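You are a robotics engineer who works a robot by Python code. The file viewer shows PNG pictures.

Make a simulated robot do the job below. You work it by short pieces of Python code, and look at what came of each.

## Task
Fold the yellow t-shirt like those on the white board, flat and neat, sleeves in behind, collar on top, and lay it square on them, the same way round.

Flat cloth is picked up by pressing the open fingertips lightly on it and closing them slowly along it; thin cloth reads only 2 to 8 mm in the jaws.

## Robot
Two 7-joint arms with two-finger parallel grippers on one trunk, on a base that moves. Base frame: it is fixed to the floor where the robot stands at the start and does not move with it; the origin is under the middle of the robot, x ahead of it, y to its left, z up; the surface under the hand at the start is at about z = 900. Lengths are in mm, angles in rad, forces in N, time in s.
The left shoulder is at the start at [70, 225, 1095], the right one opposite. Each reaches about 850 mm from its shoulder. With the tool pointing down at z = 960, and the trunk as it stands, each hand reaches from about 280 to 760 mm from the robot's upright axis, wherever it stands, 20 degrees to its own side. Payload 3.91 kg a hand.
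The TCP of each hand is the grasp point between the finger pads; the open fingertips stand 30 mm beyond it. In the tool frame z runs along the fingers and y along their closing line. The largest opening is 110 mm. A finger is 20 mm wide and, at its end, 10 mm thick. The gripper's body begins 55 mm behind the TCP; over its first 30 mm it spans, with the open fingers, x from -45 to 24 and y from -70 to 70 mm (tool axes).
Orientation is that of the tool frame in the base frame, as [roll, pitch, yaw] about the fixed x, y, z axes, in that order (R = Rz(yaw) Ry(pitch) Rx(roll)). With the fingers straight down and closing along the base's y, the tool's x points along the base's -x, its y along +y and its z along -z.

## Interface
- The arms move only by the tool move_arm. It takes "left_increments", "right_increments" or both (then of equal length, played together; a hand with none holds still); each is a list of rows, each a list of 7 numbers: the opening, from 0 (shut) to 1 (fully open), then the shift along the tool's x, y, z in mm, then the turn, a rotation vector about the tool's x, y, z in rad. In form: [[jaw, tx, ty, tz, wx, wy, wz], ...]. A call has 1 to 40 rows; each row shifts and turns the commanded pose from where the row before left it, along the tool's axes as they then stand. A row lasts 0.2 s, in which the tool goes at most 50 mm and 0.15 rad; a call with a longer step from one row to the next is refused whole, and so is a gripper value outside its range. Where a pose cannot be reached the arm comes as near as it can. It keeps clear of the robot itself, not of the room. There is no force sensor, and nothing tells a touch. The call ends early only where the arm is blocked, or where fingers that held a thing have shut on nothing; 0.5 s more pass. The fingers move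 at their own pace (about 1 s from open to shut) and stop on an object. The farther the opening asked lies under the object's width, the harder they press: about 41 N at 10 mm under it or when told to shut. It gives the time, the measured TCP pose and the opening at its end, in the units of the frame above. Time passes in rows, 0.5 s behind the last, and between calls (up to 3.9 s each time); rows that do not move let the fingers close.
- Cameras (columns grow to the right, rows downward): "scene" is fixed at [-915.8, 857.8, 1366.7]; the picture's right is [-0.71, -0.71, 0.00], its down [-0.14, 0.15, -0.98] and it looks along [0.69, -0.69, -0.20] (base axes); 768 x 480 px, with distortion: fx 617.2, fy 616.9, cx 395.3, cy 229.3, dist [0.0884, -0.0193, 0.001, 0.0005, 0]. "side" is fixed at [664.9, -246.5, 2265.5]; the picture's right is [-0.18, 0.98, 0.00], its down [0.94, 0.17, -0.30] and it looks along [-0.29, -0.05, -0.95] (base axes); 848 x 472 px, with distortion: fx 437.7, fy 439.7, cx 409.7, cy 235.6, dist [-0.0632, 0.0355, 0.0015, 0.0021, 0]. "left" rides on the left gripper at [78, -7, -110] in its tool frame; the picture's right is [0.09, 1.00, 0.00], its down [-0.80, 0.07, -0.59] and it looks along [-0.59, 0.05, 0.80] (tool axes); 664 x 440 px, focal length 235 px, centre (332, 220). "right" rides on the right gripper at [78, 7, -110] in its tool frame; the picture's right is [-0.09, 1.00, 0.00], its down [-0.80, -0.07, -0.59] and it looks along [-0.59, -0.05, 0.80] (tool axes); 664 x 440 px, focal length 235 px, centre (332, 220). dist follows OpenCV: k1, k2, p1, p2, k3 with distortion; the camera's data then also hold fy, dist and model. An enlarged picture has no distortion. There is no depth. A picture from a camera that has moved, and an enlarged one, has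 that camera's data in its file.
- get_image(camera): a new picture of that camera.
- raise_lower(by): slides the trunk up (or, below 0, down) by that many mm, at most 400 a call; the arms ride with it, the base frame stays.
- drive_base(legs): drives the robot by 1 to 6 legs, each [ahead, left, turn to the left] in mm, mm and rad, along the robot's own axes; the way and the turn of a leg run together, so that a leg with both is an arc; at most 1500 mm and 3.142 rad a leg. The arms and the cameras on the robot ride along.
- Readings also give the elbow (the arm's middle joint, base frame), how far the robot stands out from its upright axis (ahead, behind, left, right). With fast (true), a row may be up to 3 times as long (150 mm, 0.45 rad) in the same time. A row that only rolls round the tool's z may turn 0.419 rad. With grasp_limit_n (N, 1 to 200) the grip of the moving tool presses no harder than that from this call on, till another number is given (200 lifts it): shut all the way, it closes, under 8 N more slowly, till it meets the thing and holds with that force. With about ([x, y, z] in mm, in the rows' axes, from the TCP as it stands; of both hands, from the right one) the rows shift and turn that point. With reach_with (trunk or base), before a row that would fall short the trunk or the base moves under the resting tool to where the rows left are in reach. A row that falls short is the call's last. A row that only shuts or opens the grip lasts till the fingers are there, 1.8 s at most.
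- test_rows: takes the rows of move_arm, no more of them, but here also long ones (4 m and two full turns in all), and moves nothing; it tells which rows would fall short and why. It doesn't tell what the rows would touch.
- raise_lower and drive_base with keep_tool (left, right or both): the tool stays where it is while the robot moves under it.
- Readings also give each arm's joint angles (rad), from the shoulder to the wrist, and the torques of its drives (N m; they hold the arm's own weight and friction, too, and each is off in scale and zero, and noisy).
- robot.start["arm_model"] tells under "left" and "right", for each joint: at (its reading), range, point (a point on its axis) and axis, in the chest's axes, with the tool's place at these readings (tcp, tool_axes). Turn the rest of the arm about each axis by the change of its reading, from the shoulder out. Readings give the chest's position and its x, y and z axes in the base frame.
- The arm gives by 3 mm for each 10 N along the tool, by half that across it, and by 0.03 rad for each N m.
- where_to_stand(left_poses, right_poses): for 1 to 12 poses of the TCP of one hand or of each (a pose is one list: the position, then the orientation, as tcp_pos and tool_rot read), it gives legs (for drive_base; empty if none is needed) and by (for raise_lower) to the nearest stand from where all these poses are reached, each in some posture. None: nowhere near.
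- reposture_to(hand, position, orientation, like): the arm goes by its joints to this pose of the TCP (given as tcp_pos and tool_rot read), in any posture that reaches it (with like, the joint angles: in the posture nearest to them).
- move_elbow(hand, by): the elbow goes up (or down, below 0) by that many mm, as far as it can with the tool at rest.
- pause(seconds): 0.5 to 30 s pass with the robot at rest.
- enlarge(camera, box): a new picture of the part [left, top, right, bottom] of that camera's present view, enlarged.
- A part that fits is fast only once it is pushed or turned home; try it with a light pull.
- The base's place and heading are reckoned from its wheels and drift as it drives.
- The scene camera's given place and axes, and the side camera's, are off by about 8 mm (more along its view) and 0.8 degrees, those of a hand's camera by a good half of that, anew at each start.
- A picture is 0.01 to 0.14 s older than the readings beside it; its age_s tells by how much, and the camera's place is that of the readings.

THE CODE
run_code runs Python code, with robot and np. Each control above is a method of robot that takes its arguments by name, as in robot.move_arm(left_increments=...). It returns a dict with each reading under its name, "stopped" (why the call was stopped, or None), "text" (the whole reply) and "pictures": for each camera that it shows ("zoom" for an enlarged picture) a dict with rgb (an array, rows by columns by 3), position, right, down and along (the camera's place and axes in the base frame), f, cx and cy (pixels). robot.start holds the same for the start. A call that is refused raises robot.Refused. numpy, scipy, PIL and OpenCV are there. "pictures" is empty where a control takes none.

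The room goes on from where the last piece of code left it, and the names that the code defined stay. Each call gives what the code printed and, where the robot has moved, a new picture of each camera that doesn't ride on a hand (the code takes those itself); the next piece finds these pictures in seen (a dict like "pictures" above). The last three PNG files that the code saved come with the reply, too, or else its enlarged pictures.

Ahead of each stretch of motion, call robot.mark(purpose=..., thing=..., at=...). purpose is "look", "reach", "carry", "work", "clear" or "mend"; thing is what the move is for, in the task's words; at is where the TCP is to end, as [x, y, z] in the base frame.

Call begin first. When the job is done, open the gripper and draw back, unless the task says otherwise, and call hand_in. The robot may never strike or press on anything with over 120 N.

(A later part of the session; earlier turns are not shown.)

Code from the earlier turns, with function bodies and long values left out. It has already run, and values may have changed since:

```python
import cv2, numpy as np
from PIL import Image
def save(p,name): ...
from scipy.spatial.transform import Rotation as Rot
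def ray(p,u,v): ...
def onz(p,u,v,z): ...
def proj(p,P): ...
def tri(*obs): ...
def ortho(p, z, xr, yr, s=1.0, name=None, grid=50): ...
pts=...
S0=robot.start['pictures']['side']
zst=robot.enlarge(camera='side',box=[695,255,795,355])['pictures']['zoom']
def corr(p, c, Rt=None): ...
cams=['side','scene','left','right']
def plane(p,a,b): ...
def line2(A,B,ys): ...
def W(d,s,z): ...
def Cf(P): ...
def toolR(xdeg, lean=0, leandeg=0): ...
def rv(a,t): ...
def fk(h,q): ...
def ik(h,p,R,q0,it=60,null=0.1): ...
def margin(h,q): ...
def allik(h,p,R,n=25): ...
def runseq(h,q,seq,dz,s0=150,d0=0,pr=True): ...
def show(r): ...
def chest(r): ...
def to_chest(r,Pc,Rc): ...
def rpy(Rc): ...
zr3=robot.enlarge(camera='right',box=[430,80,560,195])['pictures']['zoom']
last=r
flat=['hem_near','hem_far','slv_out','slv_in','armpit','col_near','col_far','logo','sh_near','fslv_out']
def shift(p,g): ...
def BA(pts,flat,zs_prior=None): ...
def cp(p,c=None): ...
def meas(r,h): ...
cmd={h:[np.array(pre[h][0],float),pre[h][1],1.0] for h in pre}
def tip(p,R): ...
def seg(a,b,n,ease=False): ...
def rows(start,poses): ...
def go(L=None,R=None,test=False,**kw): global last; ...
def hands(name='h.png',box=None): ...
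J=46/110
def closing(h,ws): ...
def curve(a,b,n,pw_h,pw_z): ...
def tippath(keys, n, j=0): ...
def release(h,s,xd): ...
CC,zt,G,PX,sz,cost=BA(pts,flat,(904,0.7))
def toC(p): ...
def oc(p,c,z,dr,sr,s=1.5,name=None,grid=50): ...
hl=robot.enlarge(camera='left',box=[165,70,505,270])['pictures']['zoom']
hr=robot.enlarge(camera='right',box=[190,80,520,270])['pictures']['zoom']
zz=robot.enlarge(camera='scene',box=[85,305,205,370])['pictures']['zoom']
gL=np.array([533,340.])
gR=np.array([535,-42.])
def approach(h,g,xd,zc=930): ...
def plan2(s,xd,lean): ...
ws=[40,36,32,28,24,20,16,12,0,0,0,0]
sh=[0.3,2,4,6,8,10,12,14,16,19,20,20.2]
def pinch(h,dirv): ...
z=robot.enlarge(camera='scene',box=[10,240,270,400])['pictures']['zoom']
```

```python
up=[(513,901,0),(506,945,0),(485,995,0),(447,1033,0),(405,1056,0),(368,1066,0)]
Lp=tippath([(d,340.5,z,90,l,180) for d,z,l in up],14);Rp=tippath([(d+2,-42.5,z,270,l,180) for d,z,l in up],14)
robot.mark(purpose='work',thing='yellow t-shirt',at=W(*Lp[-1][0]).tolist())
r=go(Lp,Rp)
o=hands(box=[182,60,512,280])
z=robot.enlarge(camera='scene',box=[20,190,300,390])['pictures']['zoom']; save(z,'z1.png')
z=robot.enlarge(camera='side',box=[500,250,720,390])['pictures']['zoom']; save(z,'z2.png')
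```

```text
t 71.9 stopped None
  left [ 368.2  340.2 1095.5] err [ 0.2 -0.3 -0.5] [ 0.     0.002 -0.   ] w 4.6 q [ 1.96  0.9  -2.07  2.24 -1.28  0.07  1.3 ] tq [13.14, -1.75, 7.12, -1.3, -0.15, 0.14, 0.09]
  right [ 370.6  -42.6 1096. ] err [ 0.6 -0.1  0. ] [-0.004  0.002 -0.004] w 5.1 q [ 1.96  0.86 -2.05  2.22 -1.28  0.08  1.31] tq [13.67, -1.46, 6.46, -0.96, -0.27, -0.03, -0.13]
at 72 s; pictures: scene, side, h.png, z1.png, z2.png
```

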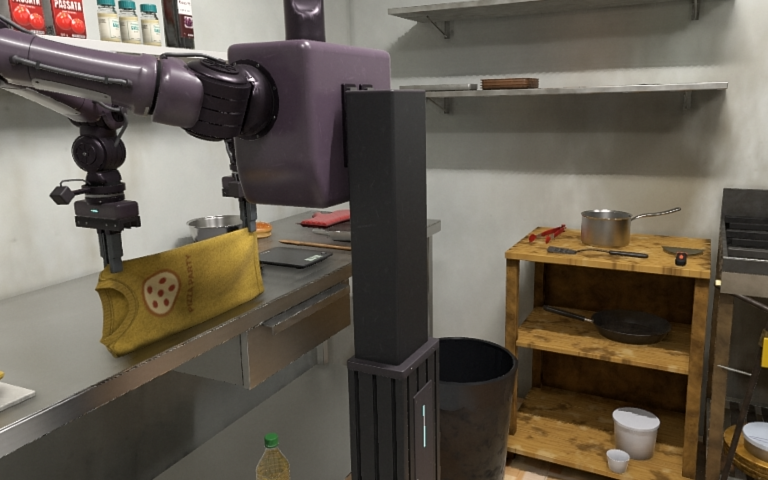

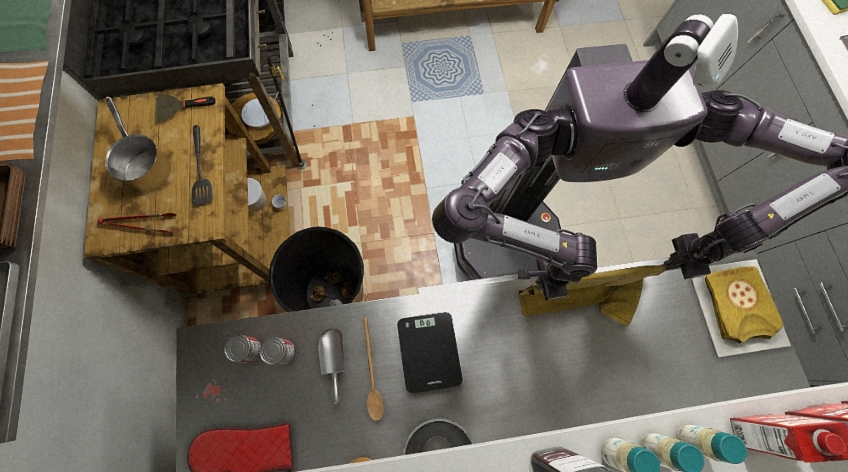

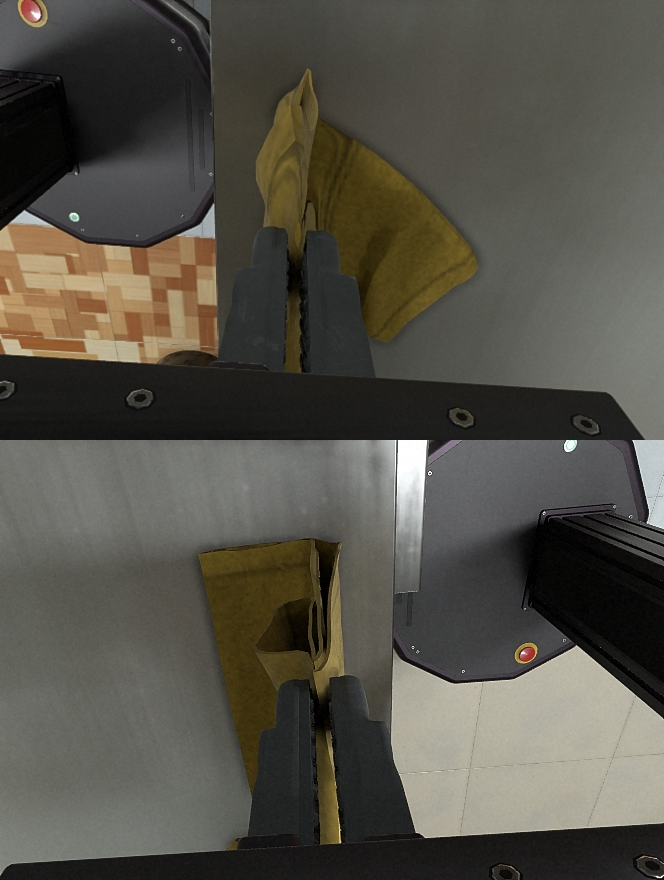

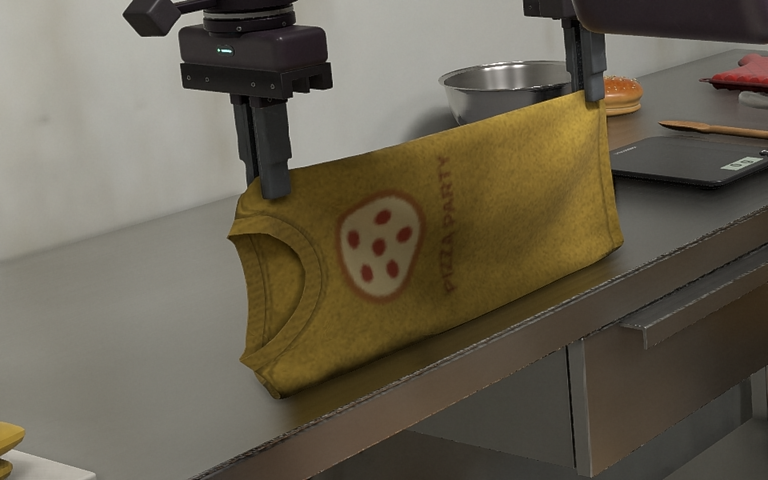

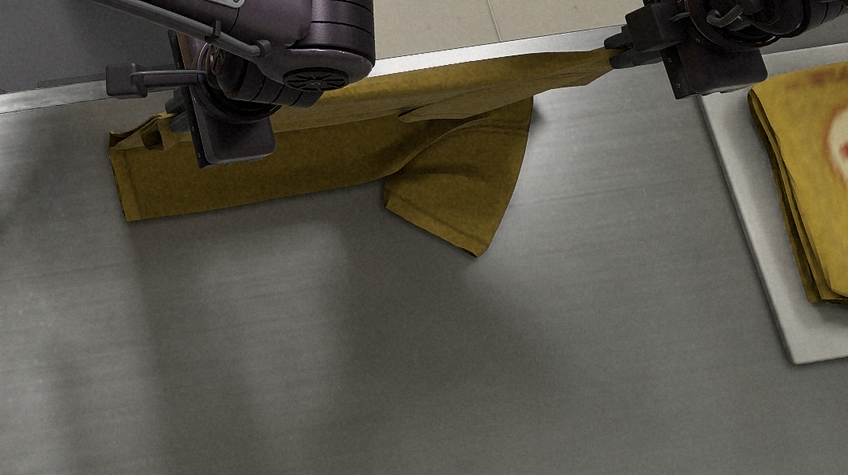

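```python
a=oc(z,'side',904,(310,600),(-110,440),1.8,'o1.png')
Image.fromarray(np.hstack([oc(o['left'],'left',904,(310,600),(150,420),2),oc(o['right'],'right',904,(310,600),(-110,160),2)])).save('o2.png')
zz=robot.enlarge(camera='side',box=[585,255,675,330])['pictures']['zoom']
im=np.clip((np.asarray(zz['rgb'])/255.)**0.6*255,0,255).astype(np.uint8);Image.fromarray(im).save('z1.png')
```

```text
at 73 s; pictures: o1.png, o2.png, z1.png
```

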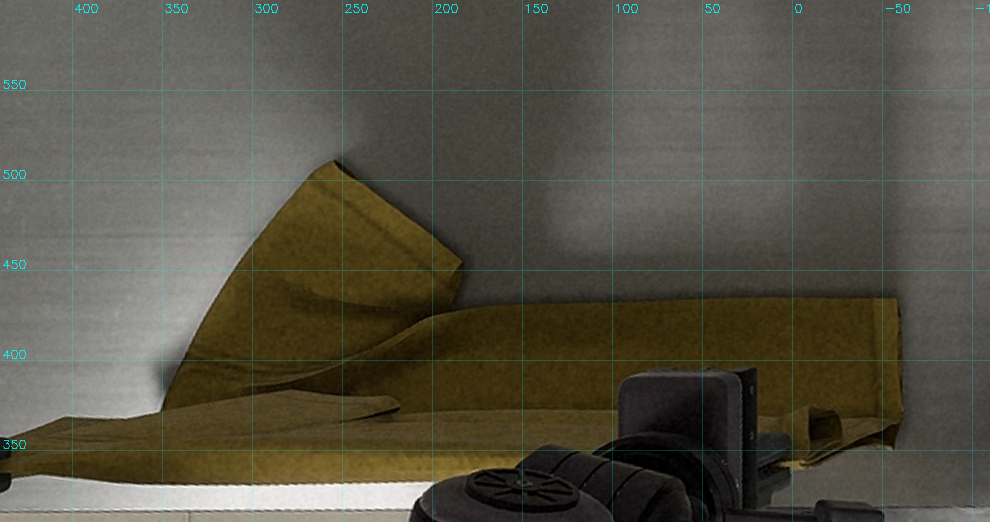

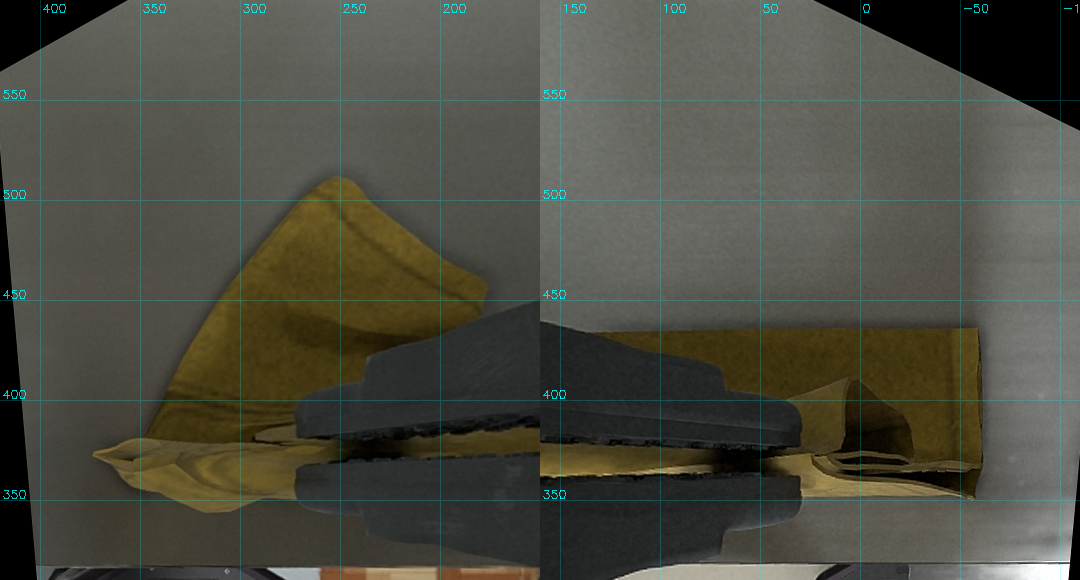

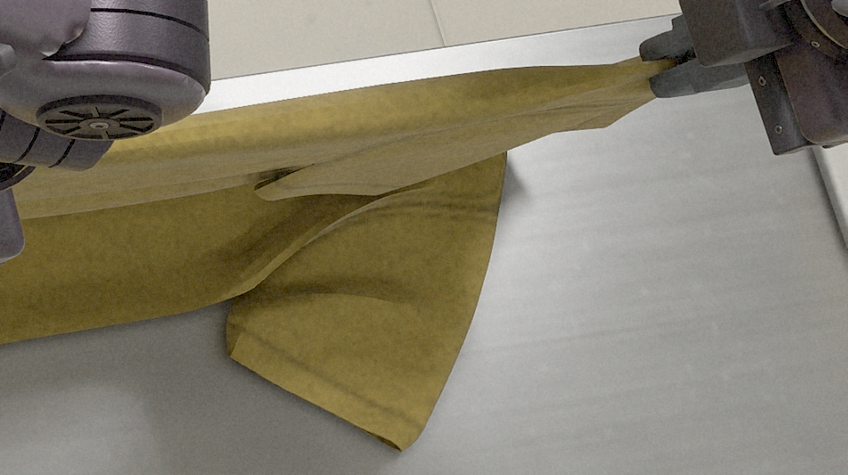

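```python
dn=[(368,1066,0),(388,1052,0),(428,1006,5),(472,955,13),(502,925,18),(517,913,20)]
Lp=tippath([(d,340.5,z,90,l,180) for d,z,l in dn],18);Rp=tippath([(d+2,-42.5,z,270,l,180) for d,z,l in dn],18)
t=go(Lp,Rp,test=True)
if 'every row' in t['text']:
    robot.mark(purpose='work',thing='yellow t-shirt',at=W(*Lp[-1][0]).tolist())
    r=go(Lp,Rp)
    o=hands(box=[130,40,530,280])
    z=robot.enlarge(camera='scene',box=[20,250,280,390])['pictures']['zoom']; save(z,'z1.png')
    z=robot.enlarge(camera='side',box=[500,250,720,390])['pictures']['zoom']; save(z,'z2.png')
```

```text
every row is in reach
t 77.8 stopped None
  left [527.6 341.  942. ] err [0.3 0.5 0.8] [ 0.     0.002 -0.   ] w 4.6 q [ 1.51  0.22 -2.29  0.89 -1.21  0.62  0.69] tq [20.89, 0.41, 4.3, -3.24, -0.65, 0.34, 0.1]
  right [529.6 -42.7 941.4] err [ 0.3 -0.2  0.2] [ 0.004 -0.001  0.   ] w 4.9 q [ 1.5   0.18 -2.29  0.84 -1.22  0.64  0.68] tq [21.47, 1.13, 3.71, -2.66, -0.57, 0.01, -0.08]
at 78 s; pictures: scene, side, h.png, z1.png, z2.png
```

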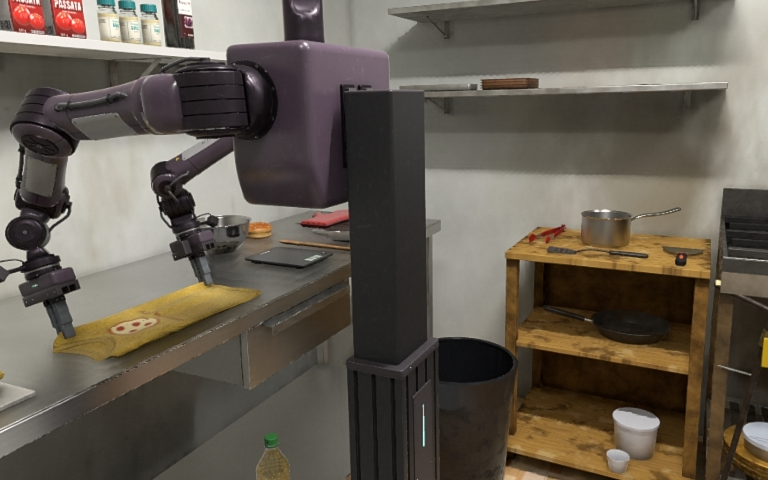

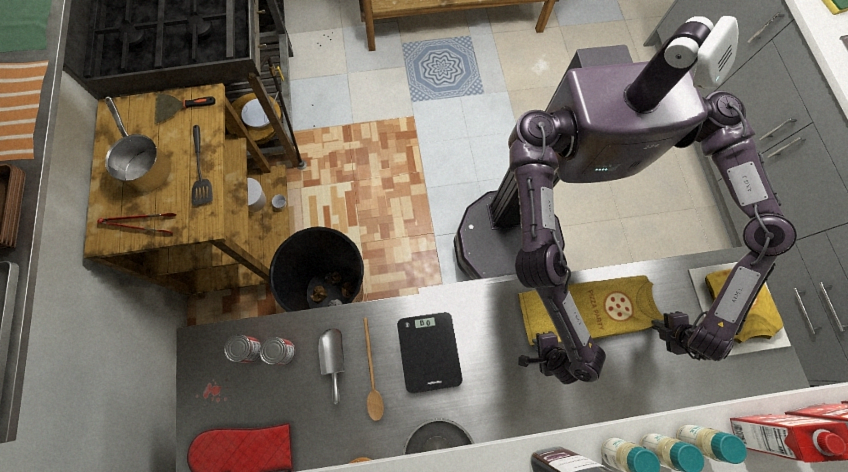

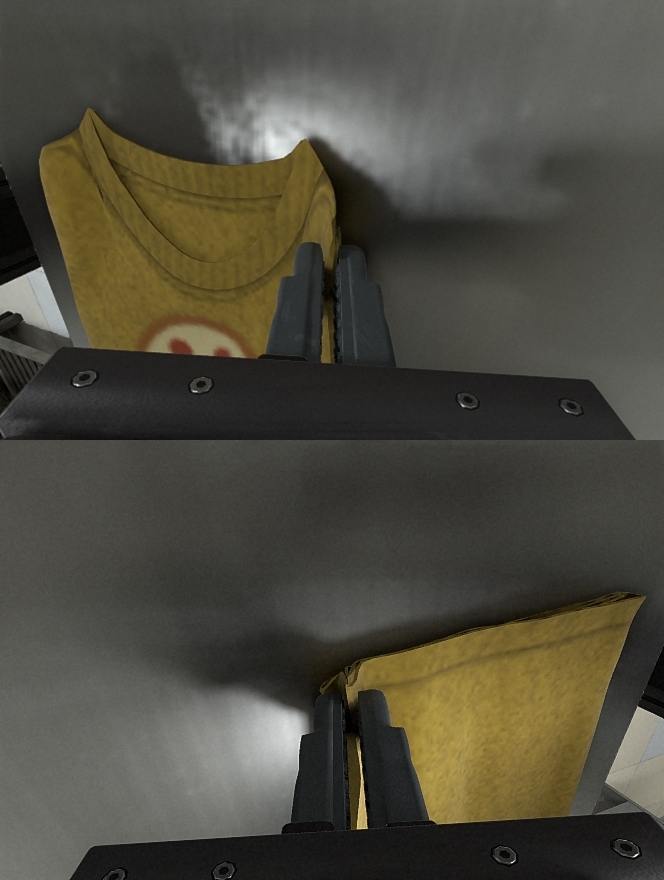

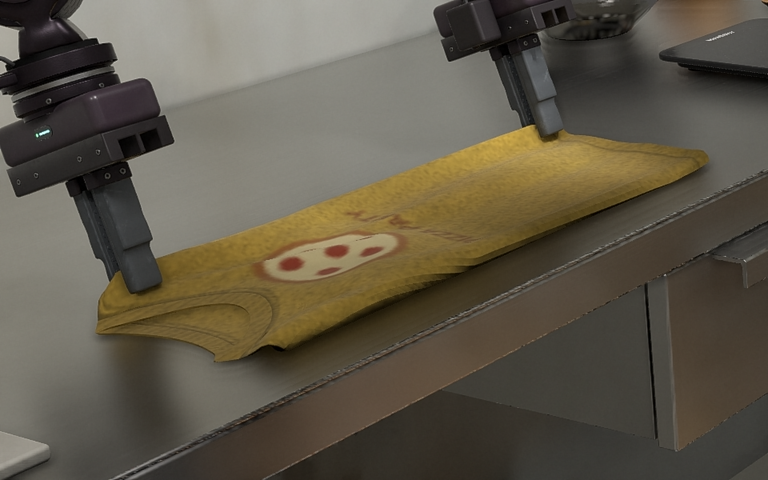

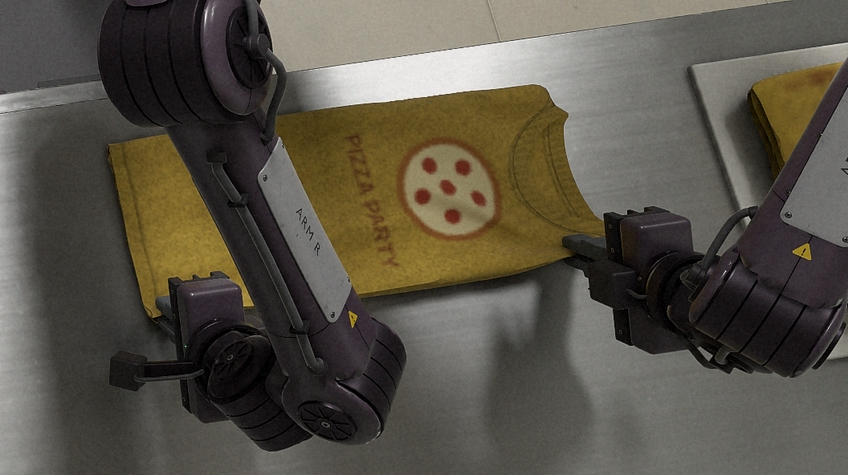

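```python
a=oc(z,'side',910,(310,600),(-110,440),1.8,'o1.png')
Image.fromarray(np.hstack([oc(o['left'],'left',907,(310,600),(250,420),2),oc(o['right'],'right',907,(310,600),(-110,60),2)])).save('o2.png')
```

```text
at 78 s; pictures: o1.png, o2.png
```

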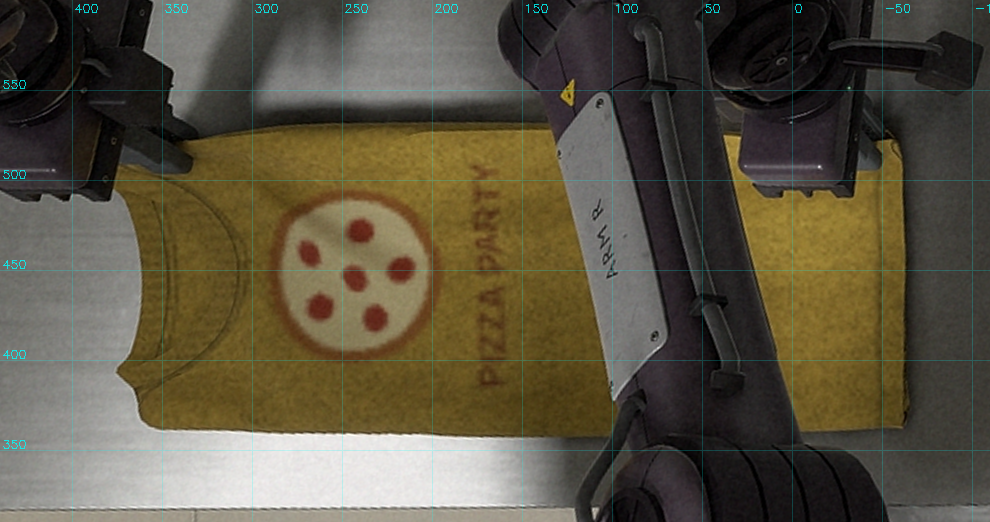

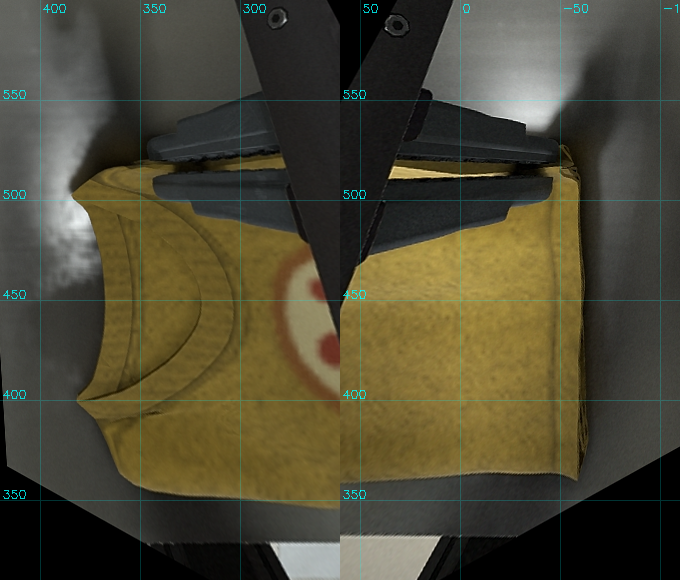

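```python
Image.fromarray(np.hstack([oc(zst,'side',945,(350,660),(490,760),2),oc(zr3,'right',945,(350,660),(490,760),2)])).save('o1.png')
print('cabinet foot',[Cf(onz(cp(S0),u,v,0)).round(0) for u,v in ((645,45),(700,165),(735,240))])
print('cabinet top',[Cf(onz(cp(S0),u,v,900)).round(0) for u,v in ((790,10),(848,135))])
Lk=[[np.array([540,340,990.]),toolR(90,10,180),0.2],[np.array([380,250,1010.]),toolR(170),0.4],[np.array([376,151,990.]),toolR(180),0.45],[np.array([376,151,934.]),toolR(180),0.45],[np.array([376,151,1150.]),toolR(180),0],[np.array([432,200,1200.]),toolR(135),0],[np.array([480,219.5,1205.]),toolR(90),0]]
Rk=[[np.array([540,-42,990.]),toolR(270,10,180),0.2],[np.array([513,60,1010.]),toolR(350),0.4],[np.array([513,151,990.]),toolR(360),0.45],[np.array([513,151,934.]),toolR(360),0.45],[np.array([513,151,1150.]),toolR(360),0],[np.array([528,102,1200.]),toolR(315),0],[np.array([480,82.5,1205.]),toolR(270),0]]
def lay(s,xd): return tippath([(480,s,1175,xd,0,0),(625,s,1170,xd,20,0),(500,s,1052,xd,30,0),(402,s,963,xd,45,0)],6)
t=go(Lk+lay(219.5,90),Rk+lay(82.5,270),test=True)
```

```text
cabinet foot [array([-1224.,  1358.,     0.]), array([-351., 1418.,    0.]), array([ 116., 1458.,    0.])]
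cabinet top [array([-612., 1283.,  900.]), array([ -38., 1260.,  900.])]
left hand would fall short: row 3, 5, 6, 13 (row 3: the arm would meet the other arm; short by 15.0 mm and 0.035 rad; another posture of the arm reaches the last pose; with reach_with the robot looks for a place from which the rows are in reach)
right hand would fall short: row 13 (row 13: the arm would meet the other arm; short by 37.0 mm and 0.07 rad; another posture of the arm reaches the last pose; with reach_with the robot looks for a place from which the rows are in reach)
at 78 s; pictures: scene, side, o1.png
```

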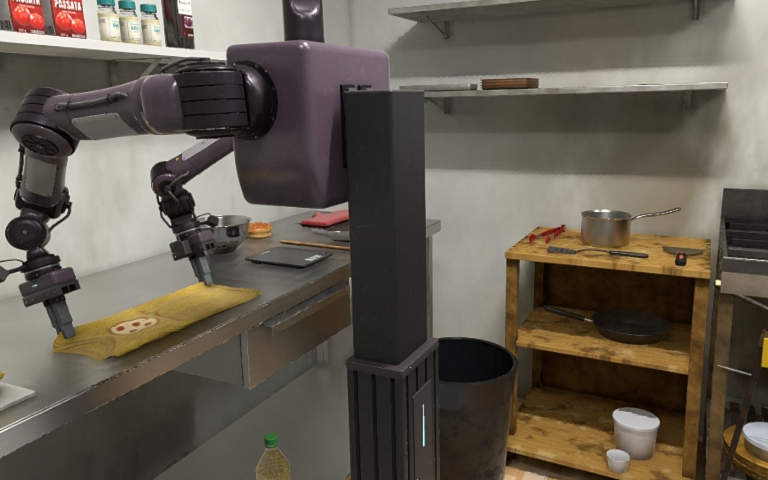

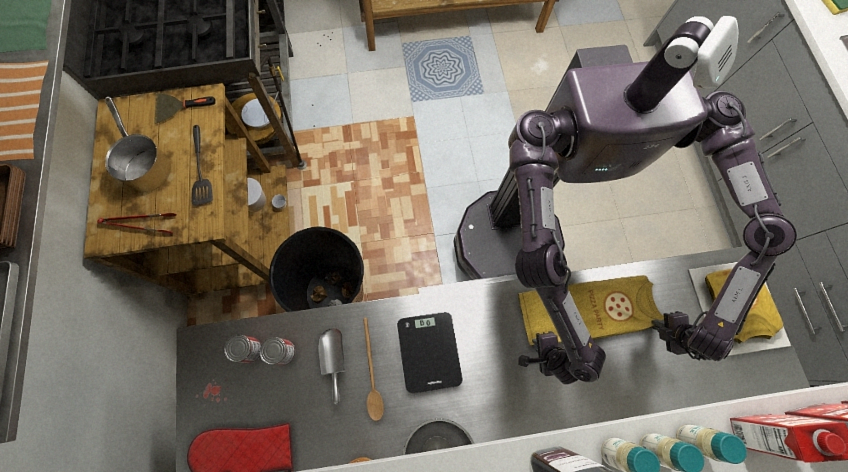

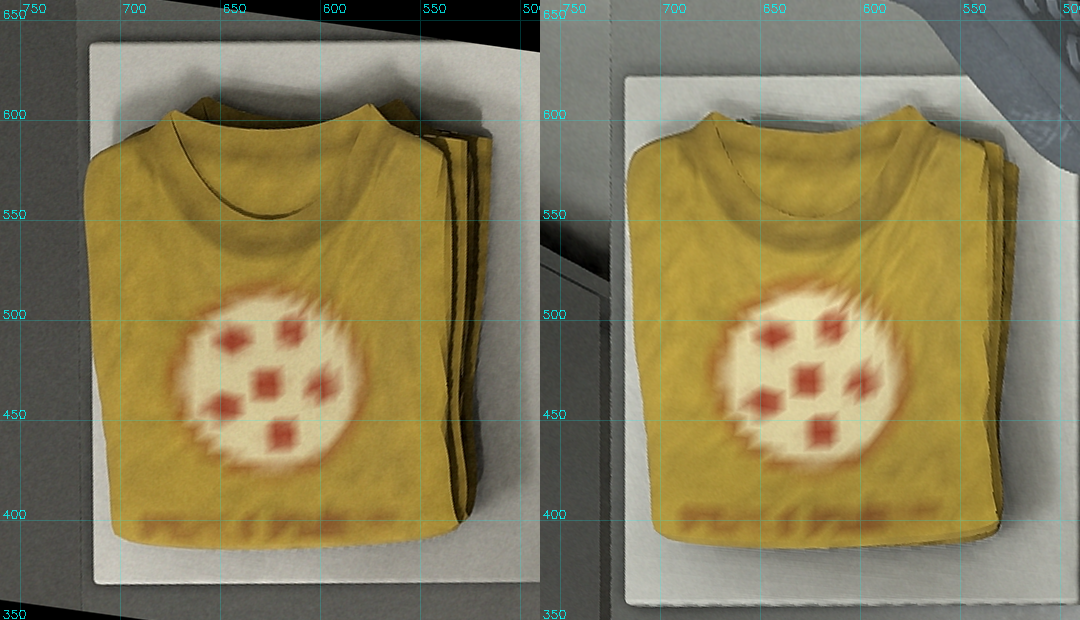

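```python
def pair(c,phi,half,out,fwd,j):
    # c: midpoint of the fingertips; phi: heading of the collar; left hand is at phi+90
    res=[]
    for xd in (phi+90,phi+270):
        u=np.array([np.cos(np.radians(xd)),np.sin(np.radians(xd)),0])
        R=toolR(xd,out,xd+180)
        f=np.array([np.cos(np.radians(phi)),np.sin(np.radians(phi)),0])
        R=Rot.from_rotvec(np.cross([0,0,-1.],f)*np.radians(fwd)).as_matrix()@R
        res.append([tip(np.array(c,float)+half*u,R),R,j])
    return res
for out in (6,10,14):
    keys=[((444.5,151,960),90,0),((444.5,151,906),90,0),((444.5,151,1050),90,0),((450,151,1140),80,0),((470,151,1170),45,5),((480,151,1175),0,10),((625,151,1170),0,20),((500,151,1052),0,30),((430,151,985),0,40),((402,151,963),0,45)]
    P=[pair(c,phi,68.5,out,f,0.4) for c,phi,f in keys]
    print('out',out);t=go(Lk[:2]+[p[0] for p in P],Rk[:2]+[p[1] for p in P],test=True)
```

```text
out 6
left hand would fall short: row 3, 5, 6, 7 (row 3: joint 5, 7 at its end (1 is at the shoulder); short by 20.0 mm and 0.035 rad; another posture of the arm reaches the last pose; with reach_with the robot looks for a place from which the rows are in reach)
out 10
left hand would fall short: row 3, 4, 5, 6, 7 (row 3: joint 5, 7 at its end (1 is at the shoulder); short by 29.0 mm and 0.07 rad; another posture of the arm reaches the last pose; with reach_with the robot looks for a place from which the rows are in reach)
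out 14
left hand would fall short: row 3, 4, 5, 6, 7 (row 3: joint 5, 7 at its end (1 is at the shoulder); short by 35.0 mm and 0.105 rad; another posture of the arm reaches the last pose; with reach_with the robot looks for a place from which the rows are in reach)
at 78 s; pictures: scene, side
```

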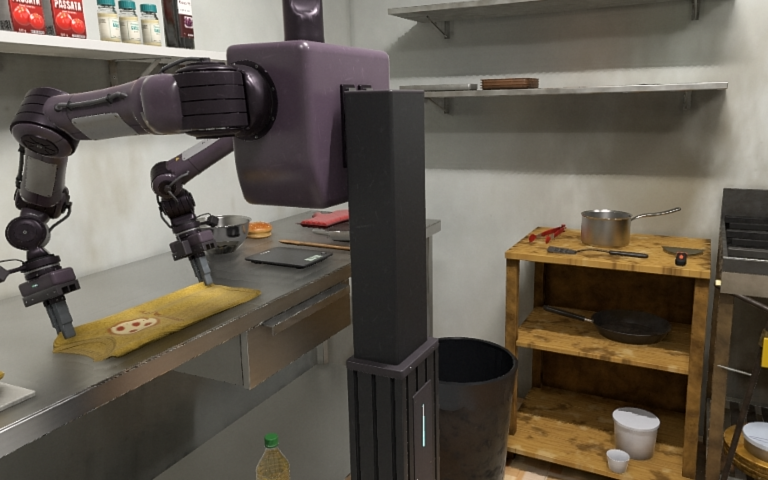

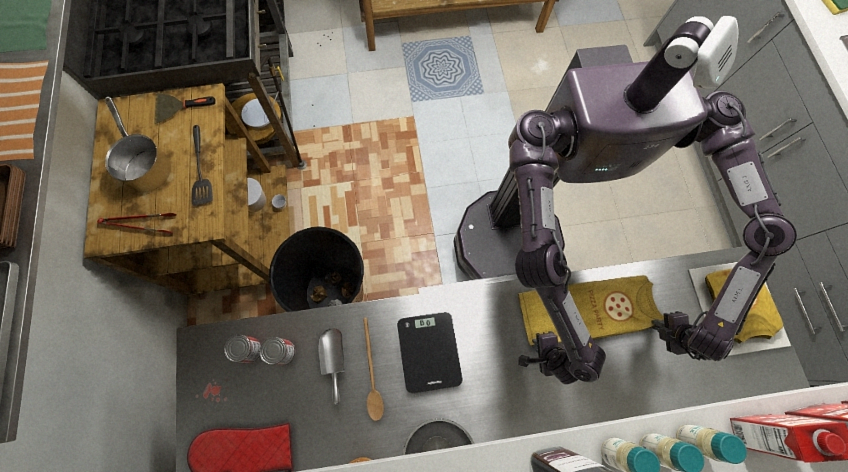

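```python
FL=Rot.from_rotvec([0,0,np.pi]).as_matrix()
def pairf(c,phi,half,outL,outR,fwd,j):
    a=pair(c,phi,half,outL,fwd,j)[0];b=pair(c,phi,half,outR,fwd,j)[1]
    a[1]=a[1]@FL;return [a,b]
Lk2=[[np.array([540,340,990.]),toolR(90,10,180),0.2],[np.array([400,260,1010.]),toolR(20),0.4]]
for oL,oR in ((5,5),(8,8),(11,11),(6,12)):
    P=[pairf(c,phi,68.5,oL,oR,f,0.4) for c,phi,f in keys]
    print('out',oL,oR);t=go(Lk2+[p[0] for p in P],Rk[:2]+[p[1] for p in P],test=True)
# own model: joint values along the way
for h,i in (('left',0),('right',1)):
    q=np.array(last[h+'_joint angles'])
    P=[pairf(c,phi,68.5,8,8,f,0.4) for c,phi,f in keys]
    for k in (Lk2 if i==0 else Rk[:2])+[p[i] for p in P]:
        q,e,er,el=ik(h,*to_chest(last,k[0],k[1]),q,60)
        o_,B_=chest(last);print(h,k[0].round(0),q.round(2),round(e,1),round(margin(h,q),2),Cf(o_+B_@el).round(0))
```

```text
out 5 5
every row is in reach
out 8 8
every row is in reach
out 11 11
every row is in reach
out 6 12
every row is in reach
left [540. 340. 990.] [ 1.57  0.43 -2.04  1.16 -1.27  0.3   0.75] 0.0 0.2 [ 357.  476. 1364.]
left [ 400.  260. 1010.] [ 1.63  0.59 -1.98  1.95 -1.2  -0.1   0.12] 0.0 0.26 [ 337.  518. 1379.]
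left [372. 151. 990.] [ 1.58  0.2  -2.    1.89 -1.18 -0.26  0.1 ] 0.0 0.29 [ 374.  410. 1367.]
left [372. 151. 936.] [ 1.35  0.23 -1.94  1.76 -1.19 -0.43 -0.05] 0.0 0.27 [ 364.  418. 1301.]
left [ 372.  151. 1080.] [ 1.91  0.19 -1.99  2.04 -1.15  0.01  0.24] 0.0 0.32 [ 360.  408. 1464.]
left [ 378.  164. 1170.] [ 2.16  0.31 -1.92  2.12 -1.15  0.26  0.06] 0.0 0.32 [ 323.  441. 1530.]
left [ 417.  201. 1200.] [ 2.21  0.45 -1.94  2.09 -1.19  0.3  -0.73] 0.0 0.28 [ 305.  482. 1533.]
left [ 475.  224. 1204.] [ 2.12  0.58 -1.93  1.94 -1.18  0.27 -1.76] 0.0 0.29 [ 303.  517. 1503.]
left [ 615.  224. 1198.] [ 1.96  0.43 -1.92  1.47 -1.12  0.13 -2.08] 0.0 0.34 [ 339.  477. 1472.]
left [ 485.  224. 1078.] [ 1.56  0.69 -1.77  2.05 -1.1  -0.58 -1.92] 0.0 0.37 [ 321.  544. 1365.]
left [ 411.  224. 1008.] [ 1.32  0.76 -1.96  2.21 -0.66 -1.09 -2.2 ] 0.0 0.3 [ 299.  561. 1308.]
left [381. 224. 984.] [ 1.61  0.38 -2.44  2.22 -0.56 -1.22 -1.76] 0.0 0.13 [ 360.  468. 1369.]
right [540. -42. 990.] [ 1.57  0.39 -2.04  1.14 -1.27  0.31  0.76] 0.0 0.2 [ 358. -179. 1363.]
right [ 513.   60. 1010.] [ 1.61  0.33 -1.96  1.44 -1.2   0.08 -0.29] 0.0 0.26 [ 363. -162. 1375.]
right [517. 151. 990.] [ 1.54 -0.05 -2.02  1.   -1.24  0.33 -0.5 ] 0.0 0.22 [ 372.  -50. 1354.]
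right [517. 151. 936.] [ 1.37 -0.09 -1.94  0.8  -1.26  0.2  -0.64] 0.0 0.2 [ 363.  -36. 1305.]
right [ 517.  151. 1080.] [ 1.81 -0.02 -2.09  1.18 -1.22  0.54 -0.38] 0.0 0.25 [ 368.  -59. 1432.]
right [ 522.  138. 1170.] [ 2.04  0.02 -2.14  1.28 -1.21  0.74 -0.18] 0.0 0.26 [ 347.  -72. 1498.]
right [ 520.   98. 1200.] [ 2.07  0.33 -2.01  1.53 -1.18  0.57  0.43] 0.0 0.29 [ 332. -161. 1503.]
right [ 475.   78. 1204.] [ 2.11  0.53 -1.91  1.92 -1.18  0.27  1.39] 0.0 0.28 [ 307. -217. 1503.]
right [ 615.   78. 1198.] [ 1.92  0.39 -1.86  1.43 -1.16  0.1   1.05] 0.0 0.3 [ 343. -179. 1463.]
right [ 485.   78. 1078.] [ 1.53  0.63 -1.74  2.02 -1.13 -0.59  1.24] 0.0 0.33 [ 326. -243. 1358.]
right [ 411.   78. 1008.] [ 0.89  0.82 -1.56  2.2  -0.55 -1.18  0.53] 0.0 0.32 [ 243. -287. 1234.]
right [381.  78. 984.] [ 0.66  0.77 -1.82  2.17  0.88 -1.15 -0.7 ] 0.0 0.34 [ 209. -277. 1189.]
at 78 s; pictures: scene, side
```

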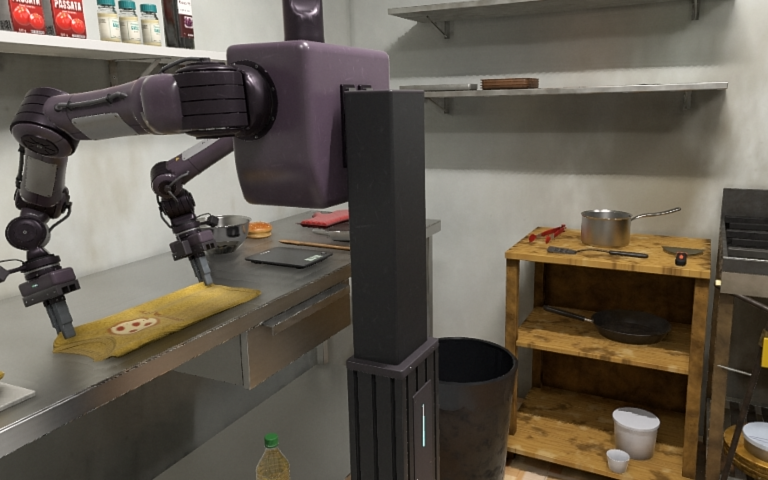

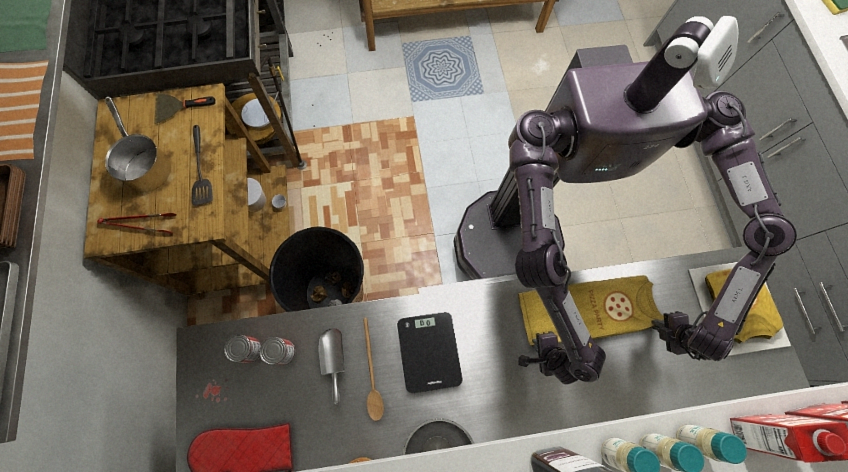

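```python
def release2(h,xd):
    R=cmd[h][1];p=cmd[h][0]
    P=[[p+[1,0,0.5],R,22/110],[p+[3,0,1],R,22/110],[p+[5,0,1.5],R,22/110],[p+[7,0,2],R,22/110],[p+[10,0,8],R,22/110],[p+[14,0,20],R,22/110],[p+[17,0,38],R,22/110]]
    return P
J3=50/110
A,B=pairf((444.5,151,975),90,68.5,6,6,0,J3)
Lp=release2('left',90);Rp=release2('right',270)
Lp+=curve(Lp[-1],A,14,1.15,0.5);Rp+=curve(Rp[-1],B,14,1.25,0.5)
t=go(Lp,Rp,test=True)
if 'every row' in t['text']:
    robot.mark(purpose='clear',thing='yellow t-shirt',at=W(*Lp[6][0]).tolist())
    robot.mark(purpose='reach',thing='yellow t-shirt',at=W(*Lp[-1][0]).tolist())
    r=go(Lp,Rp)
    o=hands()
    z=robot.enlarge(camera='scene',box=[20,220,280,390])['pictures']['zoom']; save(z,'z1.png')
    z=robot.enlarge(camera='side',box=[500,250,720,390])['pictures']['zoom']; a=oc(z,'side',908,(310,600),(-110,440),1.8,'o1.png')
```

```text
every row is in reach
Traceback (most recent call last):
  File "code32", line 14, in <module>
    r=go(Lp,Rp)
  File "code15", line 25, in go
    r=robot.move_arm(**a,**kw);last=r
Refused: row 14 steps farther than a row can; nothing moved
at 78 s; pictures: scene, side
```

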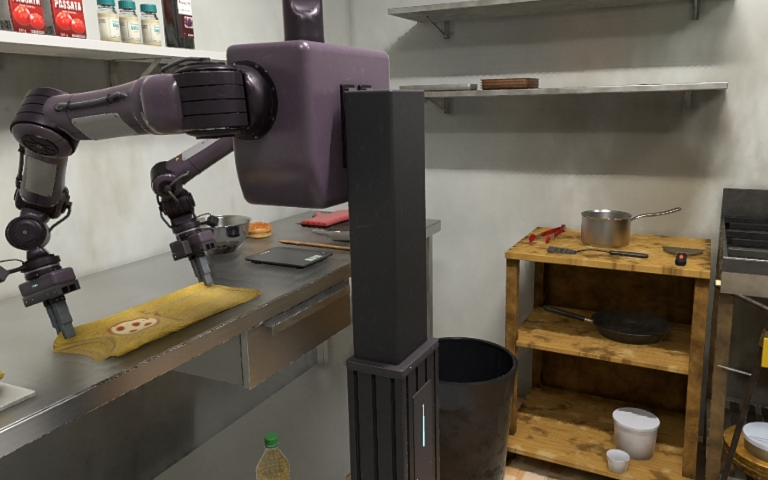

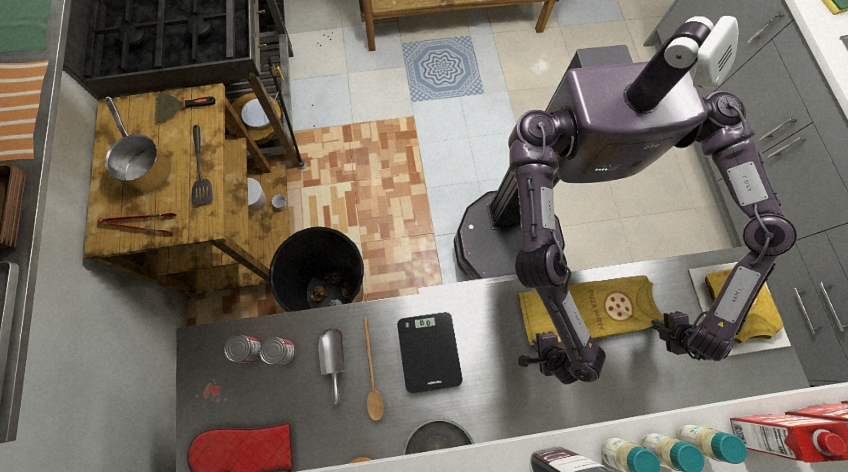

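```python
Lp=release2('left',90);Rp=release2('right',270)
robot.mark(purpose='clear',thing='yellow t-shirt',at=W(*Lp[-1][0]).tolist())
r=go(Lp,Rp)
z0=robot.enlarge(camera='side',box=[500,250,720,390])['pictures']['zoom']
Lp=curve(cmd['left'],A,17,1.15,0.6);Rp=curve(cmd['right'],B,17,1.15,0.6)
print(max(np.linalg.norm(x[4:]) for x in rows(cmd['right'],Rp)+rows(cmd['left'],Lp)))
robot.mark(purpose='reach',thing='yellow t-shirt',at=W(*Lp[-1][0]).tolist())
r=go(Lp,Rp)
o=hands()
z=robot.enlarge(camera='scene',box=[20,220,280,390])['pictures']['zoom']; save(z,'z1.png')
z=robot.enlarge(camera='side',box=[500,250,720,390])['pictures']['zoom']
Image.fromarray(np.vstack([oc(z0,'side',908,(310,580),(-110,440),1.8),oc(z,'side',908,(310,580),(-110,440),1.8)])).save('o1.png')
```

```text
t 80.3 stopped None
  left [544.6 340.5 979.9] err [ 0.3 -0.   0.7] [ 0.     0.002 -0.   ] w 21.5 q [ 1.57  0.18 -2.31  0.85 -1.28  0.7   0.64] tq [21.43, 0.6, 4.18, -3.84, -0.55, 0.34, 0.08]
  right [546.7 -42.5 979.6] err [ 0.5 -0.   0.4] [ 0.004 -0.     0.   ] w 21.9 q [ 1.56  0.15 -2.31  0.8  -1.29  0.71  0.63] tq [21.58, 0.62, 3.09, -3.79, -0.57, 0.2, -0.12]
0.12829031229116972
t 85.2 stopped None
  left [ 372.8  150.8 1005. ] err [-0.  -0.2  0.2] [-0.    -0.     0.002] w 50.5 q [ 1.82  0.09 -2.18  1.93 -0.96 -0.07  0.21] tq [15.78, 1.13, 7.4, -1.27, -0.21, 0.06, 0.07]
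  right [ 517.   151.3 1005. ] err [0.9 0.3 0.2] [-0.004  0.    -0.007] w 50.0 q [ 1.7  -0.06 -2.23  1.16 -1.03  0.47 -0.29] tq [19.11, 1.07, 5.09, -2.92, 0.04, 0.03, -0.14]
at 85 s; pictures: scene, side, h.png, z1.png, o1.png
```

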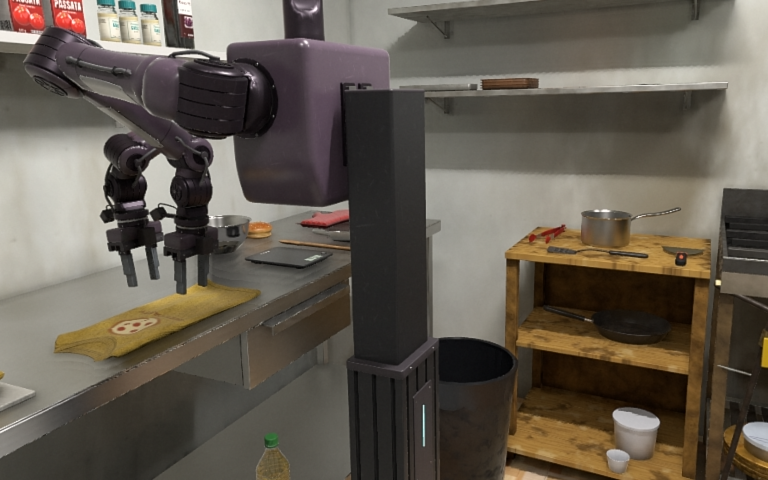

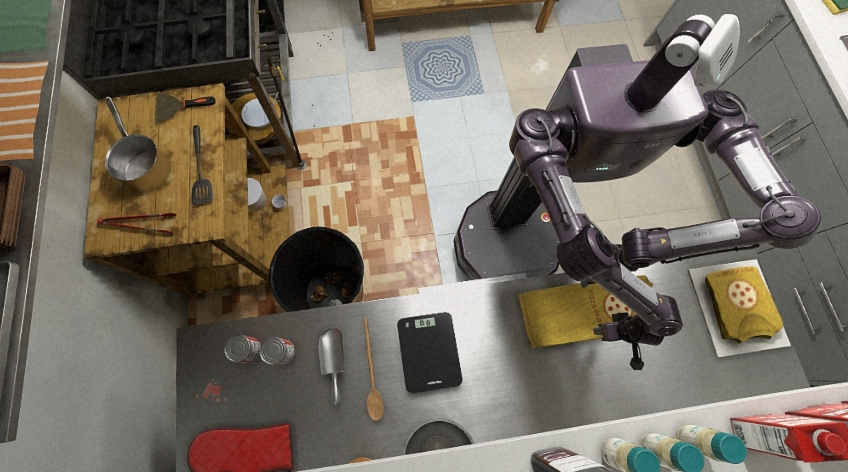

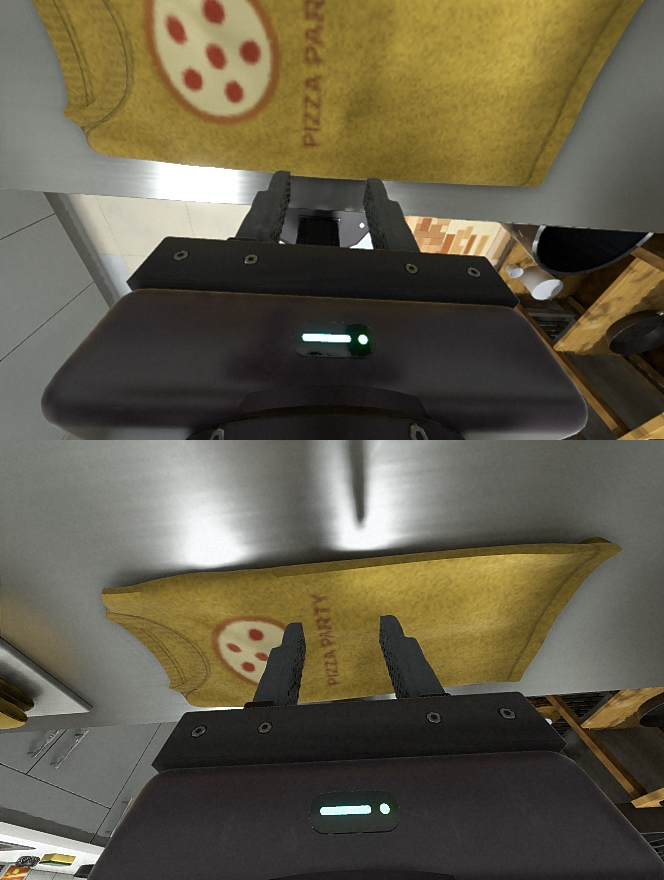

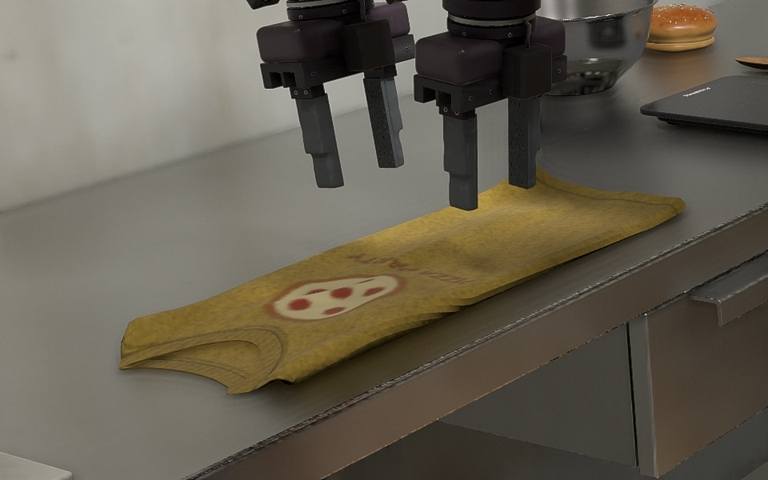

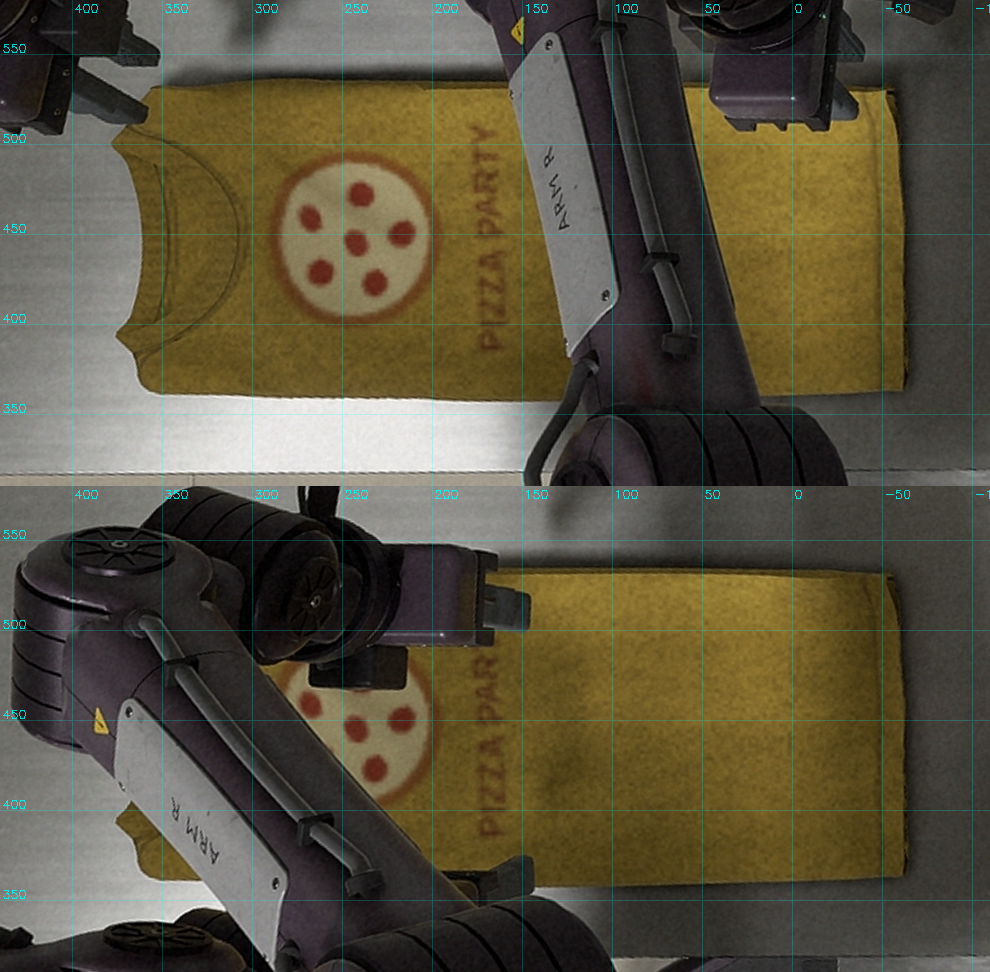

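```python
A,B=pairf((446,151,918),90,70,6,6,0,J3)
Lp=seg(cmd['left'],A,4,True);Rp=seg(cmd['right'],B,4,True)
for zc in (911,906,903.5,903.5):
    a,b=pairf((446,151,zc),90,70,6,6,0,J3);Lp.append(a);Rp.append(b)
robot.mark(purpose='reach',thing='yellow t-shirt',at=W(*Lp[-1][0]).tolist())
r=go(Lp,Rp)
o=hands(box=[152,40,512,280])
z=robot.enlarge(camera='scene',box=[40,250,270,380])['pictures']['zoom']; save(z,'z1.png')
```

```text
t 87.1 stopped None
  left [372.5 150.8 934.4] err [-0.3 -0.2  1.1] [-0.    -0.001 -0.   ] w 50.5 q [ 1.58  0.09 -2.2   1.77 -0.96 -0.22  0.08] tq [14.83, -0.05, 6.73, -0.12, -0.09, -0.02, 0.14]
  right [520.1 151.  935.5] err [0.9 0.  2.2] [-0.006 -0.002  0.002] w 49.8 q [ 1.5  -0.12 -2.22  0.95 -1.03  0.39 -0.42] tq [17.56, -0.44, 3.78, -1.93, 0.16, 0.07, -0.12]
at 87 s; pictures: scene, side, h.png, z1.png
```

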